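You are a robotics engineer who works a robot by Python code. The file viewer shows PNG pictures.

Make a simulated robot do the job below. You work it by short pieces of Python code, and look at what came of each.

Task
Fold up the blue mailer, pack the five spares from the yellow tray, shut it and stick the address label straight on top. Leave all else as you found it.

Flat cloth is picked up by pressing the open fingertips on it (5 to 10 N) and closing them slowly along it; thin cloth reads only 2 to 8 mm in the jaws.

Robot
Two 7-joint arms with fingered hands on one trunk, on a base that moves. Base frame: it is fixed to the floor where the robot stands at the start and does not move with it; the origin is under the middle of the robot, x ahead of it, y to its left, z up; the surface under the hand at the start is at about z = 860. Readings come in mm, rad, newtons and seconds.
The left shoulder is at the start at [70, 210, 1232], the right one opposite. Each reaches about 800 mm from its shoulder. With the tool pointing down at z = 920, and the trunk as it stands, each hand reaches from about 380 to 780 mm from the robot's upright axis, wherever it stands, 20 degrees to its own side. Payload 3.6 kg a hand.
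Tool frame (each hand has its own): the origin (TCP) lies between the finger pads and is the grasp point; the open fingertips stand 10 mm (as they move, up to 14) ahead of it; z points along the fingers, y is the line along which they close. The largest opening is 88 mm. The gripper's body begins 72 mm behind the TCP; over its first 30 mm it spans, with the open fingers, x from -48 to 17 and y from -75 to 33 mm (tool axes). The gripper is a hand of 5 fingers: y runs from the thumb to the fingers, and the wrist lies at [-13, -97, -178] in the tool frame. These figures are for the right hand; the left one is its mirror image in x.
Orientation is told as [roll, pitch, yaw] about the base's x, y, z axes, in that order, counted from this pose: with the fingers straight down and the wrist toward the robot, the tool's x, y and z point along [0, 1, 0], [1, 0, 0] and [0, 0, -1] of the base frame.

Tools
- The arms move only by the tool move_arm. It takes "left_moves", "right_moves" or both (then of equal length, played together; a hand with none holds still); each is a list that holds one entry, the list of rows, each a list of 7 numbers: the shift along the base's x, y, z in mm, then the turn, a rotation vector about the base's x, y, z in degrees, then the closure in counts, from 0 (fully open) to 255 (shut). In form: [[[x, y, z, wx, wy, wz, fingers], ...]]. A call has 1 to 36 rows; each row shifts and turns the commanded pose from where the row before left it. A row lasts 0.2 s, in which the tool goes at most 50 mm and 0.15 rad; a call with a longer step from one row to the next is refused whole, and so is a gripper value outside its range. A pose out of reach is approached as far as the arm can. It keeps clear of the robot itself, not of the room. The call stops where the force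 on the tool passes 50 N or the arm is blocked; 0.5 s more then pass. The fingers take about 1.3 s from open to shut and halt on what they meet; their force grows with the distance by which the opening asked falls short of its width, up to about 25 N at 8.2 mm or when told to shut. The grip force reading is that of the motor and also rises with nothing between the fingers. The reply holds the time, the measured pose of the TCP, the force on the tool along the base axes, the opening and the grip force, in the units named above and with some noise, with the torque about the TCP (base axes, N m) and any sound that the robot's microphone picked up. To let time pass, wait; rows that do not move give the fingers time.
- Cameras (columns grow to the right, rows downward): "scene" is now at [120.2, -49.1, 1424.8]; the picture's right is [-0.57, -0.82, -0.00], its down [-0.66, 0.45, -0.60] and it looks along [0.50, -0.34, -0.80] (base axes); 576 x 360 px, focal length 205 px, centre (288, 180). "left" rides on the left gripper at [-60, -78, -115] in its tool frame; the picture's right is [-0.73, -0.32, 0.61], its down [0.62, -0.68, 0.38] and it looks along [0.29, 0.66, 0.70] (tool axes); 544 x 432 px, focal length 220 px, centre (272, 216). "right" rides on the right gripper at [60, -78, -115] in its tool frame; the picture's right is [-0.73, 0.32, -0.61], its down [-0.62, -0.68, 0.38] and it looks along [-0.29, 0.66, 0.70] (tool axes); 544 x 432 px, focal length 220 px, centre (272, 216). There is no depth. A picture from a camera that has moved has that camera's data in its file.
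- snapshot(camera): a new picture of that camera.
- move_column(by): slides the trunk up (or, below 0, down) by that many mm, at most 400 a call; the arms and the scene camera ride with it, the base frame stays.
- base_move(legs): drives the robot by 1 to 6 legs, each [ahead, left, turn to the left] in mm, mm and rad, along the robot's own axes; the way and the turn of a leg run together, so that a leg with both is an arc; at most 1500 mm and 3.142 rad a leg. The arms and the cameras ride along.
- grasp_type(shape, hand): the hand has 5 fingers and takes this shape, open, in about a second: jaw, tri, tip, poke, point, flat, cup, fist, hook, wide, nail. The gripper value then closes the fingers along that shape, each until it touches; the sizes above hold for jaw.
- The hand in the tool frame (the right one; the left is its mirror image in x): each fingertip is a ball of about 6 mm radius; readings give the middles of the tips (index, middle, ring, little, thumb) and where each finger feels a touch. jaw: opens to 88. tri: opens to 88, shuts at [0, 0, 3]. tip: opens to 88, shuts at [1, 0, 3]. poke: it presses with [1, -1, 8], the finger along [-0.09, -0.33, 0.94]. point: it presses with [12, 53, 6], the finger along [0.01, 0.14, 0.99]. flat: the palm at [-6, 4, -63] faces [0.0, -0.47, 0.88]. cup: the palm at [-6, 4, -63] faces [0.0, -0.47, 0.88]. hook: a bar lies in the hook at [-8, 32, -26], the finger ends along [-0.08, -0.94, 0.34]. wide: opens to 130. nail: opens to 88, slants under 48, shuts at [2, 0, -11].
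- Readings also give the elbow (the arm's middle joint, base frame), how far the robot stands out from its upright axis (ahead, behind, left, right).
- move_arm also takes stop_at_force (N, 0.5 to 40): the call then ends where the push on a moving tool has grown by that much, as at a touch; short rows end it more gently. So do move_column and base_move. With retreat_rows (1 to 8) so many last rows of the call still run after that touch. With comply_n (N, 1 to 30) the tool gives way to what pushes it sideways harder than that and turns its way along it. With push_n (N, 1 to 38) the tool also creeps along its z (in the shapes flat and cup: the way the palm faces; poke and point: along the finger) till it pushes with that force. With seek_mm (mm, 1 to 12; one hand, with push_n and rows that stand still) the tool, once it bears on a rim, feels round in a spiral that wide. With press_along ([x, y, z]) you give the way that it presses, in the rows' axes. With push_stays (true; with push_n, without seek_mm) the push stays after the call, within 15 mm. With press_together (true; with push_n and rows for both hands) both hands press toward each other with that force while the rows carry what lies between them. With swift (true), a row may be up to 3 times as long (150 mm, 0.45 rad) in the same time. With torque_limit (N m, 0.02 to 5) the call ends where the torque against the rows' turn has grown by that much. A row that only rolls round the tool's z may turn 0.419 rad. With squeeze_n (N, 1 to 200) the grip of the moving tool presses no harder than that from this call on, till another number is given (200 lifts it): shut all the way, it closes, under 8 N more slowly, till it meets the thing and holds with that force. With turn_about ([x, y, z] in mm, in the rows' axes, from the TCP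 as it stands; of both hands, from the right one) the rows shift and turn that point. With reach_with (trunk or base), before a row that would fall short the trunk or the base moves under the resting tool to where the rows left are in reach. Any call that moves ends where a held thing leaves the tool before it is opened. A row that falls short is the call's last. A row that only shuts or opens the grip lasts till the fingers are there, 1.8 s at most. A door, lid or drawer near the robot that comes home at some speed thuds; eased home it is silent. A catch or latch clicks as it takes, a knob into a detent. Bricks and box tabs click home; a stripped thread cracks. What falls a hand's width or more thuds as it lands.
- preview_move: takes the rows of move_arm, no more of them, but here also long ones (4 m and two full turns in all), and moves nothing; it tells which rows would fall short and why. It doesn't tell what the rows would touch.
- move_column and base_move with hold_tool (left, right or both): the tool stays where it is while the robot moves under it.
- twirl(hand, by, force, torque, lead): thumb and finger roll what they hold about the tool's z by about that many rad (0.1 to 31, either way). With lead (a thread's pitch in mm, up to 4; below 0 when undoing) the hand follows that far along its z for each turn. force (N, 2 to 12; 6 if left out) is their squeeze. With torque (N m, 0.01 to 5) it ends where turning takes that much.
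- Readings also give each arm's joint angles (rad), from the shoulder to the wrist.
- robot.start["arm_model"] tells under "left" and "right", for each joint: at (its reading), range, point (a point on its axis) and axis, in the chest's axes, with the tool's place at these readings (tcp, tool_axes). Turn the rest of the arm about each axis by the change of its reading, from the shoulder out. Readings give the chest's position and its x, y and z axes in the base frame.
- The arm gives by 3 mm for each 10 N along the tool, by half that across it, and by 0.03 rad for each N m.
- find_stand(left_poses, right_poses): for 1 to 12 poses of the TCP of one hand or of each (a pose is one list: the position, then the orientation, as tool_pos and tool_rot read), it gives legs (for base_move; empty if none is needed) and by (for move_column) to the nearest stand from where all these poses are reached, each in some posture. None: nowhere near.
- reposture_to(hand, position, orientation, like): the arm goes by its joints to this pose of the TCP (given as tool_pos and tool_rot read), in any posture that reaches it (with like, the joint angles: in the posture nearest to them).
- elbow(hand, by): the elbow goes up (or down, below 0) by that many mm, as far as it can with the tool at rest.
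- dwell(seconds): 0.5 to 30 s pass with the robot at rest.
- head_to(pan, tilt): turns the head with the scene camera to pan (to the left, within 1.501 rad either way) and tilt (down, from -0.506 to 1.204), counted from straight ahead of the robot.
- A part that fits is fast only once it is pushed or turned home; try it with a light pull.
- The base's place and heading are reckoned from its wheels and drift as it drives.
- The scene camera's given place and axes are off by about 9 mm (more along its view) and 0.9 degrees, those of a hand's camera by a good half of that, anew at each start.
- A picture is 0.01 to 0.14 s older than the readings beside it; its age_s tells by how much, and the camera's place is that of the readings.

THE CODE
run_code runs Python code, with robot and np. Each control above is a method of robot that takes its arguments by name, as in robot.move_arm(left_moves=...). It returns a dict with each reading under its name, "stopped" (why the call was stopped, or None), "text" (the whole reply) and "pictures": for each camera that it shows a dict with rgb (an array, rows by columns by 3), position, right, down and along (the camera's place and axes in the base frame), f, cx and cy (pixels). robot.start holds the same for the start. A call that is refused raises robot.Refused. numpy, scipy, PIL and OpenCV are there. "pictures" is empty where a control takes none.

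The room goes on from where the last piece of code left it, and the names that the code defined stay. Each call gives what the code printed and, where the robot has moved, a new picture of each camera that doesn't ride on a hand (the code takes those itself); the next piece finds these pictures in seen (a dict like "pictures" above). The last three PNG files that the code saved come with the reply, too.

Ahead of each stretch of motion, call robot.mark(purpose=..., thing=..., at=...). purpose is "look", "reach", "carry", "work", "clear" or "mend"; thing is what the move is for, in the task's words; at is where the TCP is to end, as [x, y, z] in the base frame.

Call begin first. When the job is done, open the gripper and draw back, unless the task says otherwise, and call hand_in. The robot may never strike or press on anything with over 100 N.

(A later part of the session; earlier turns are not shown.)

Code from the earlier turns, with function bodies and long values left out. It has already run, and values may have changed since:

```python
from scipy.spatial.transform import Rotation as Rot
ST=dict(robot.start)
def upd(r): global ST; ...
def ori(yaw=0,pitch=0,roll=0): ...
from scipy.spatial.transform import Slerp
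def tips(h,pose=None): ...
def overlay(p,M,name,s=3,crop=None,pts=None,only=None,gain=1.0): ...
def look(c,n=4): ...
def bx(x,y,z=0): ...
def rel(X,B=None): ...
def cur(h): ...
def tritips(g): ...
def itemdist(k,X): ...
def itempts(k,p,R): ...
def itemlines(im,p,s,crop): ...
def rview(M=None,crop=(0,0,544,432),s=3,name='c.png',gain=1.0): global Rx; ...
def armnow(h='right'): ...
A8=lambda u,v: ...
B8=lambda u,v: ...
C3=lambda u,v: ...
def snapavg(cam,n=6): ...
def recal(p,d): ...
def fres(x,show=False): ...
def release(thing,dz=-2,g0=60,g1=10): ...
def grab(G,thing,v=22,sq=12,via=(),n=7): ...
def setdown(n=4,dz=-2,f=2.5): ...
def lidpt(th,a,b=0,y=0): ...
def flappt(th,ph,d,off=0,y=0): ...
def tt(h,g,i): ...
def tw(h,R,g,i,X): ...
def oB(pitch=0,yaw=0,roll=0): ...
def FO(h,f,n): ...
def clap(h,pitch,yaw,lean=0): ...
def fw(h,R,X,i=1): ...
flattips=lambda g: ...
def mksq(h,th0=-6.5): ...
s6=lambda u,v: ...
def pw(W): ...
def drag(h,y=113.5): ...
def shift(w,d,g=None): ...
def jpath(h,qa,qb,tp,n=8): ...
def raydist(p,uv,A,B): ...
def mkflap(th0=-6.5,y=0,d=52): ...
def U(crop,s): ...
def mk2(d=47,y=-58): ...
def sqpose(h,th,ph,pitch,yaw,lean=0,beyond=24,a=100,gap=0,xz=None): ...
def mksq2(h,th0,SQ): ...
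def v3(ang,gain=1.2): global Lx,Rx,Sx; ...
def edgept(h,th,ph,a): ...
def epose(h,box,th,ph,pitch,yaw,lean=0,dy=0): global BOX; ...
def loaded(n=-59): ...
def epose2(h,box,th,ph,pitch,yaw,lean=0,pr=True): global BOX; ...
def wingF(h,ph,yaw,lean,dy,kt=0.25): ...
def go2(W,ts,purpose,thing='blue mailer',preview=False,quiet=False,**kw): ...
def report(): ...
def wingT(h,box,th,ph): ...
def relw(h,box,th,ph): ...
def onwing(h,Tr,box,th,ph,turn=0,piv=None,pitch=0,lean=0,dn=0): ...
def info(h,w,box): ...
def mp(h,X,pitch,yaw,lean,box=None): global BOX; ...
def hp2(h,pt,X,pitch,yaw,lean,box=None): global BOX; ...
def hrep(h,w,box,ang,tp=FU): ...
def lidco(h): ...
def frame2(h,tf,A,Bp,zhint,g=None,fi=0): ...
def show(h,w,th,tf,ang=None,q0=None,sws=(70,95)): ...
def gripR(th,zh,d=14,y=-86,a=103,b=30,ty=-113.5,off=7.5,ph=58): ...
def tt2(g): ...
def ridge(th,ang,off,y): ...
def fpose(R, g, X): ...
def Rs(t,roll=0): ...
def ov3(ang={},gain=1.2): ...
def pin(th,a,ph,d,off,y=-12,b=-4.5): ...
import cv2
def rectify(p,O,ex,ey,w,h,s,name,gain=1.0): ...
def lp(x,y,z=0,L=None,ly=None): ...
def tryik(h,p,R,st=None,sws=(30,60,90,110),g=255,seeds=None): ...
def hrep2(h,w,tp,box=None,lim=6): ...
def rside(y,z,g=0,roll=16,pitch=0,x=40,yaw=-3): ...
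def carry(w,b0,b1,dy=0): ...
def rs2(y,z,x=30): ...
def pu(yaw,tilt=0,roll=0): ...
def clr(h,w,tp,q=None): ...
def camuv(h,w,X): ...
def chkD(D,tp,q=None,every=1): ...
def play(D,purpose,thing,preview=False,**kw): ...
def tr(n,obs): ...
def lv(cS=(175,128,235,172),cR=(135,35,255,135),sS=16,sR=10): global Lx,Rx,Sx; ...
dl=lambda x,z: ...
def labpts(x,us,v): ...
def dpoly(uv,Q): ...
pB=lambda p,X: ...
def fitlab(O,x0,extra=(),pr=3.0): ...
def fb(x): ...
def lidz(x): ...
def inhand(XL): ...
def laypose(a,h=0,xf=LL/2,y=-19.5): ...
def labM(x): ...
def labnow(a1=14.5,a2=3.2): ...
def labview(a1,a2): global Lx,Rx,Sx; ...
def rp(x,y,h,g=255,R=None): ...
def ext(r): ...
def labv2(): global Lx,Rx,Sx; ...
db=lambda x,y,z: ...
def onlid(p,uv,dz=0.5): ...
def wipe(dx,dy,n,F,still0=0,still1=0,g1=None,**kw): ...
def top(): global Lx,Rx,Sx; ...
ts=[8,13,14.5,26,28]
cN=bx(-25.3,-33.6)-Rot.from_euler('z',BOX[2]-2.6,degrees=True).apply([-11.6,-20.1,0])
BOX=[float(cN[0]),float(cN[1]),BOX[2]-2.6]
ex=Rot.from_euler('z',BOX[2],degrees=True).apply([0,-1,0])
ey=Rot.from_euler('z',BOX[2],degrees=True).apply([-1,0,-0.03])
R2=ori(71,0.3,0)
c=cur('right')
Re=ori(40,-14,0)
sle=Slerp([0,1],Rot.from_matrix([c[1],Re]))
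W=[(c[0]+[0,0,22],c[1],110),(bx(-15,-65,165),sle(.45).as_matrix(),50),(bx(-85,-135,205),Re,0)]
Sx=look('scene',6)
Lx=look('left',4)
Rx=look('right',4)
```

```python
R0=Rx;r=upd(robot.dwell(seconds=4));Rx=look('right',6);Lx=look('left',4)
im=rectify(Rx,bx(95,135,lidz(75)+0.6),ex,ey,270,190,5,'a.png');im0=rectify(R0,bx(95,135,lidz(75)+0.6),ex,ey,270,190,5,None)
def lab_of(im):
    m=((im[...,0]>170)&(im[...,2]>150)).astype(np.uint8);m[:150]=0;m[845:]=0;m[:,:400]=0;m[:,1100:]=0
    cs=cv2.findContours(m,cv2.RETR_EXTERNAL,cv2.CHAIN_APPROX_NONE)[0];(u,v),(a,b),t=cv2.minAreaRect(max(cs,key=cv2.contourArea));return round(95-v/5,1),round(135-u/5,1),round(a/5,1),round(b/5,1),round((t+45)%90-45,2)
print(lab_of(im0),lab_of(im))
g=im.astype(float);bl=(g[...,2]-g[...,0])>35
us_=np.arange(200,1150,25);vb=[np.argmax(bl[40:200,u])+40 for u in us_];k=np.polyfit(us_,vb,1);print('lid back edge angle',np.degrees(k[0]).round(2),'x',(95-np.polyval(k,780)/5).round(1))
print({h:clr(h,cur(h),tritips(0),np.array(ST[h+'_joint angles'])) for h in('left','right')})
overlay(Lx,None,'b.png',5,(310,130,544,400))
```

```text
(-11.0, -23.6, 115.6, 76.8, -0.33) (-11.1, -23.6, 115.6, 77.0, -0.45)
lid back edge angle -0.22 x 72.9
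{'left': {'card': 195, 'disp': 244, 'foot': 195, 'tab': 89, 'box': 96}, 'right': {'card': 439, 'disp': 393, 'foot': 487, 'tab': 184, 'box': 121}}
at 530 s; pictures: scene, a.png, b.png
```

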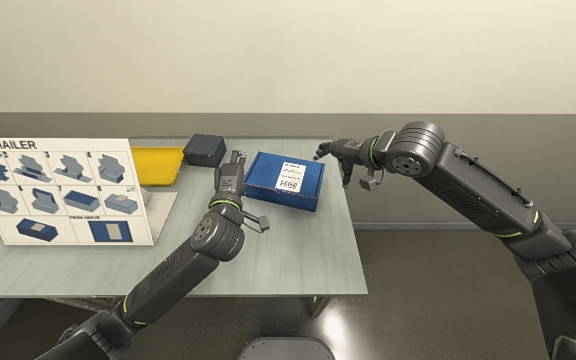

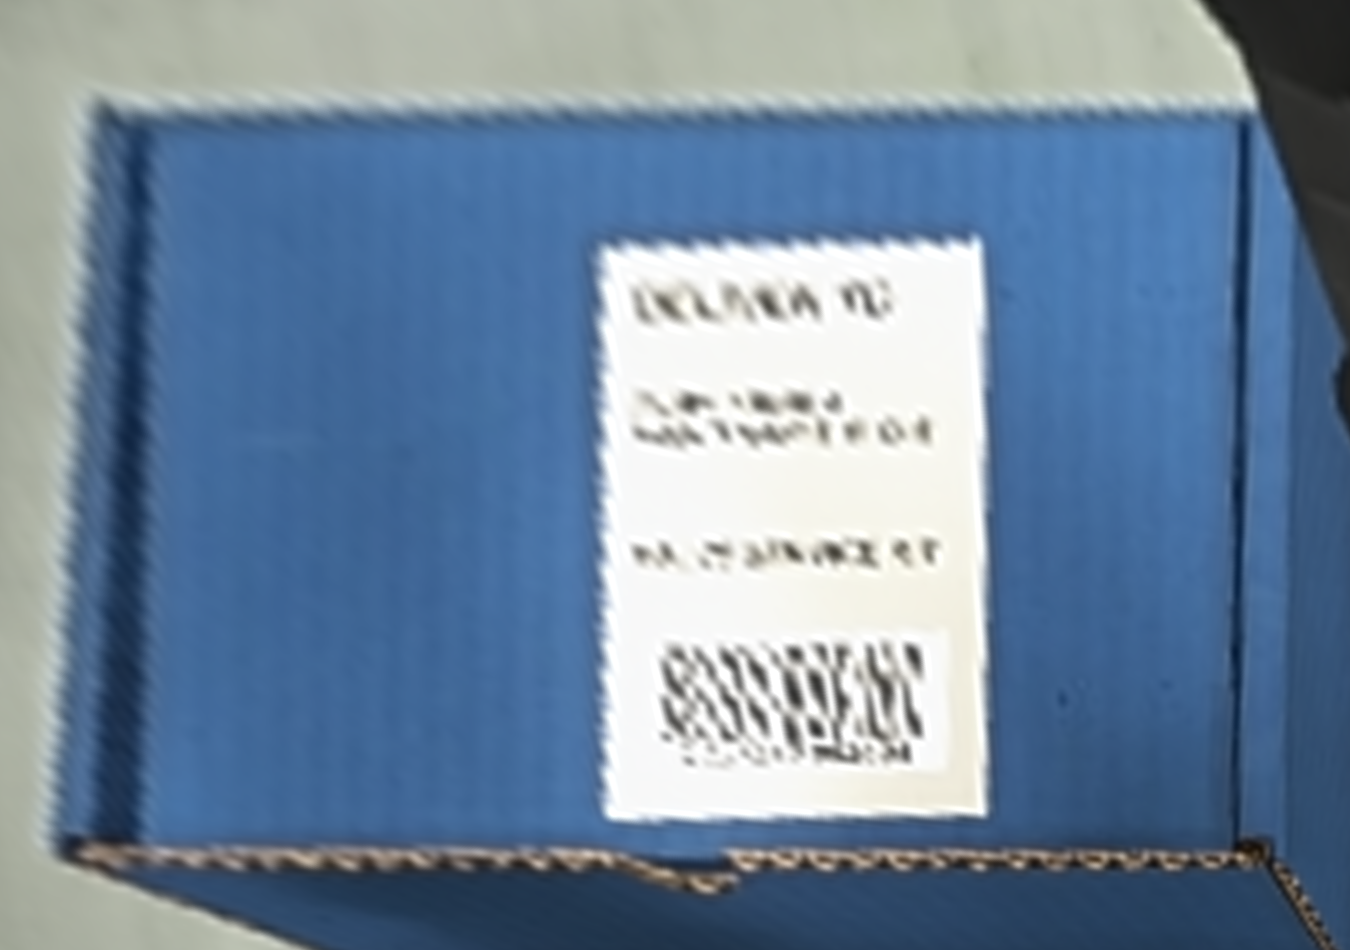

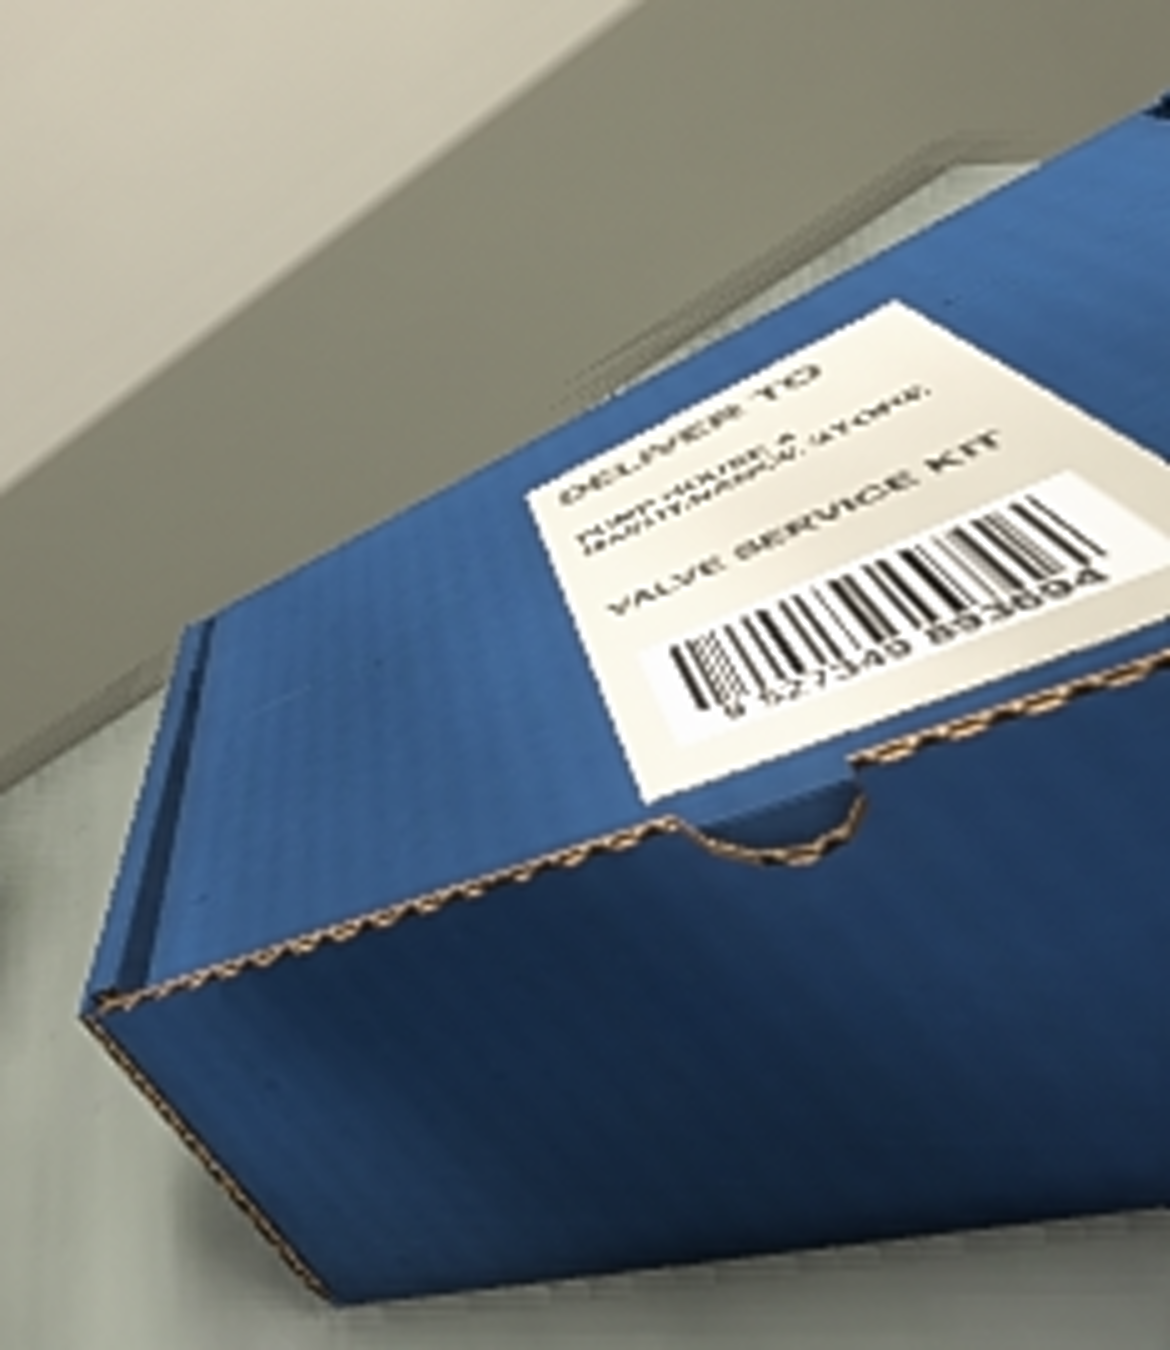

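Request:
hand_in()

```text
Handed in.
```

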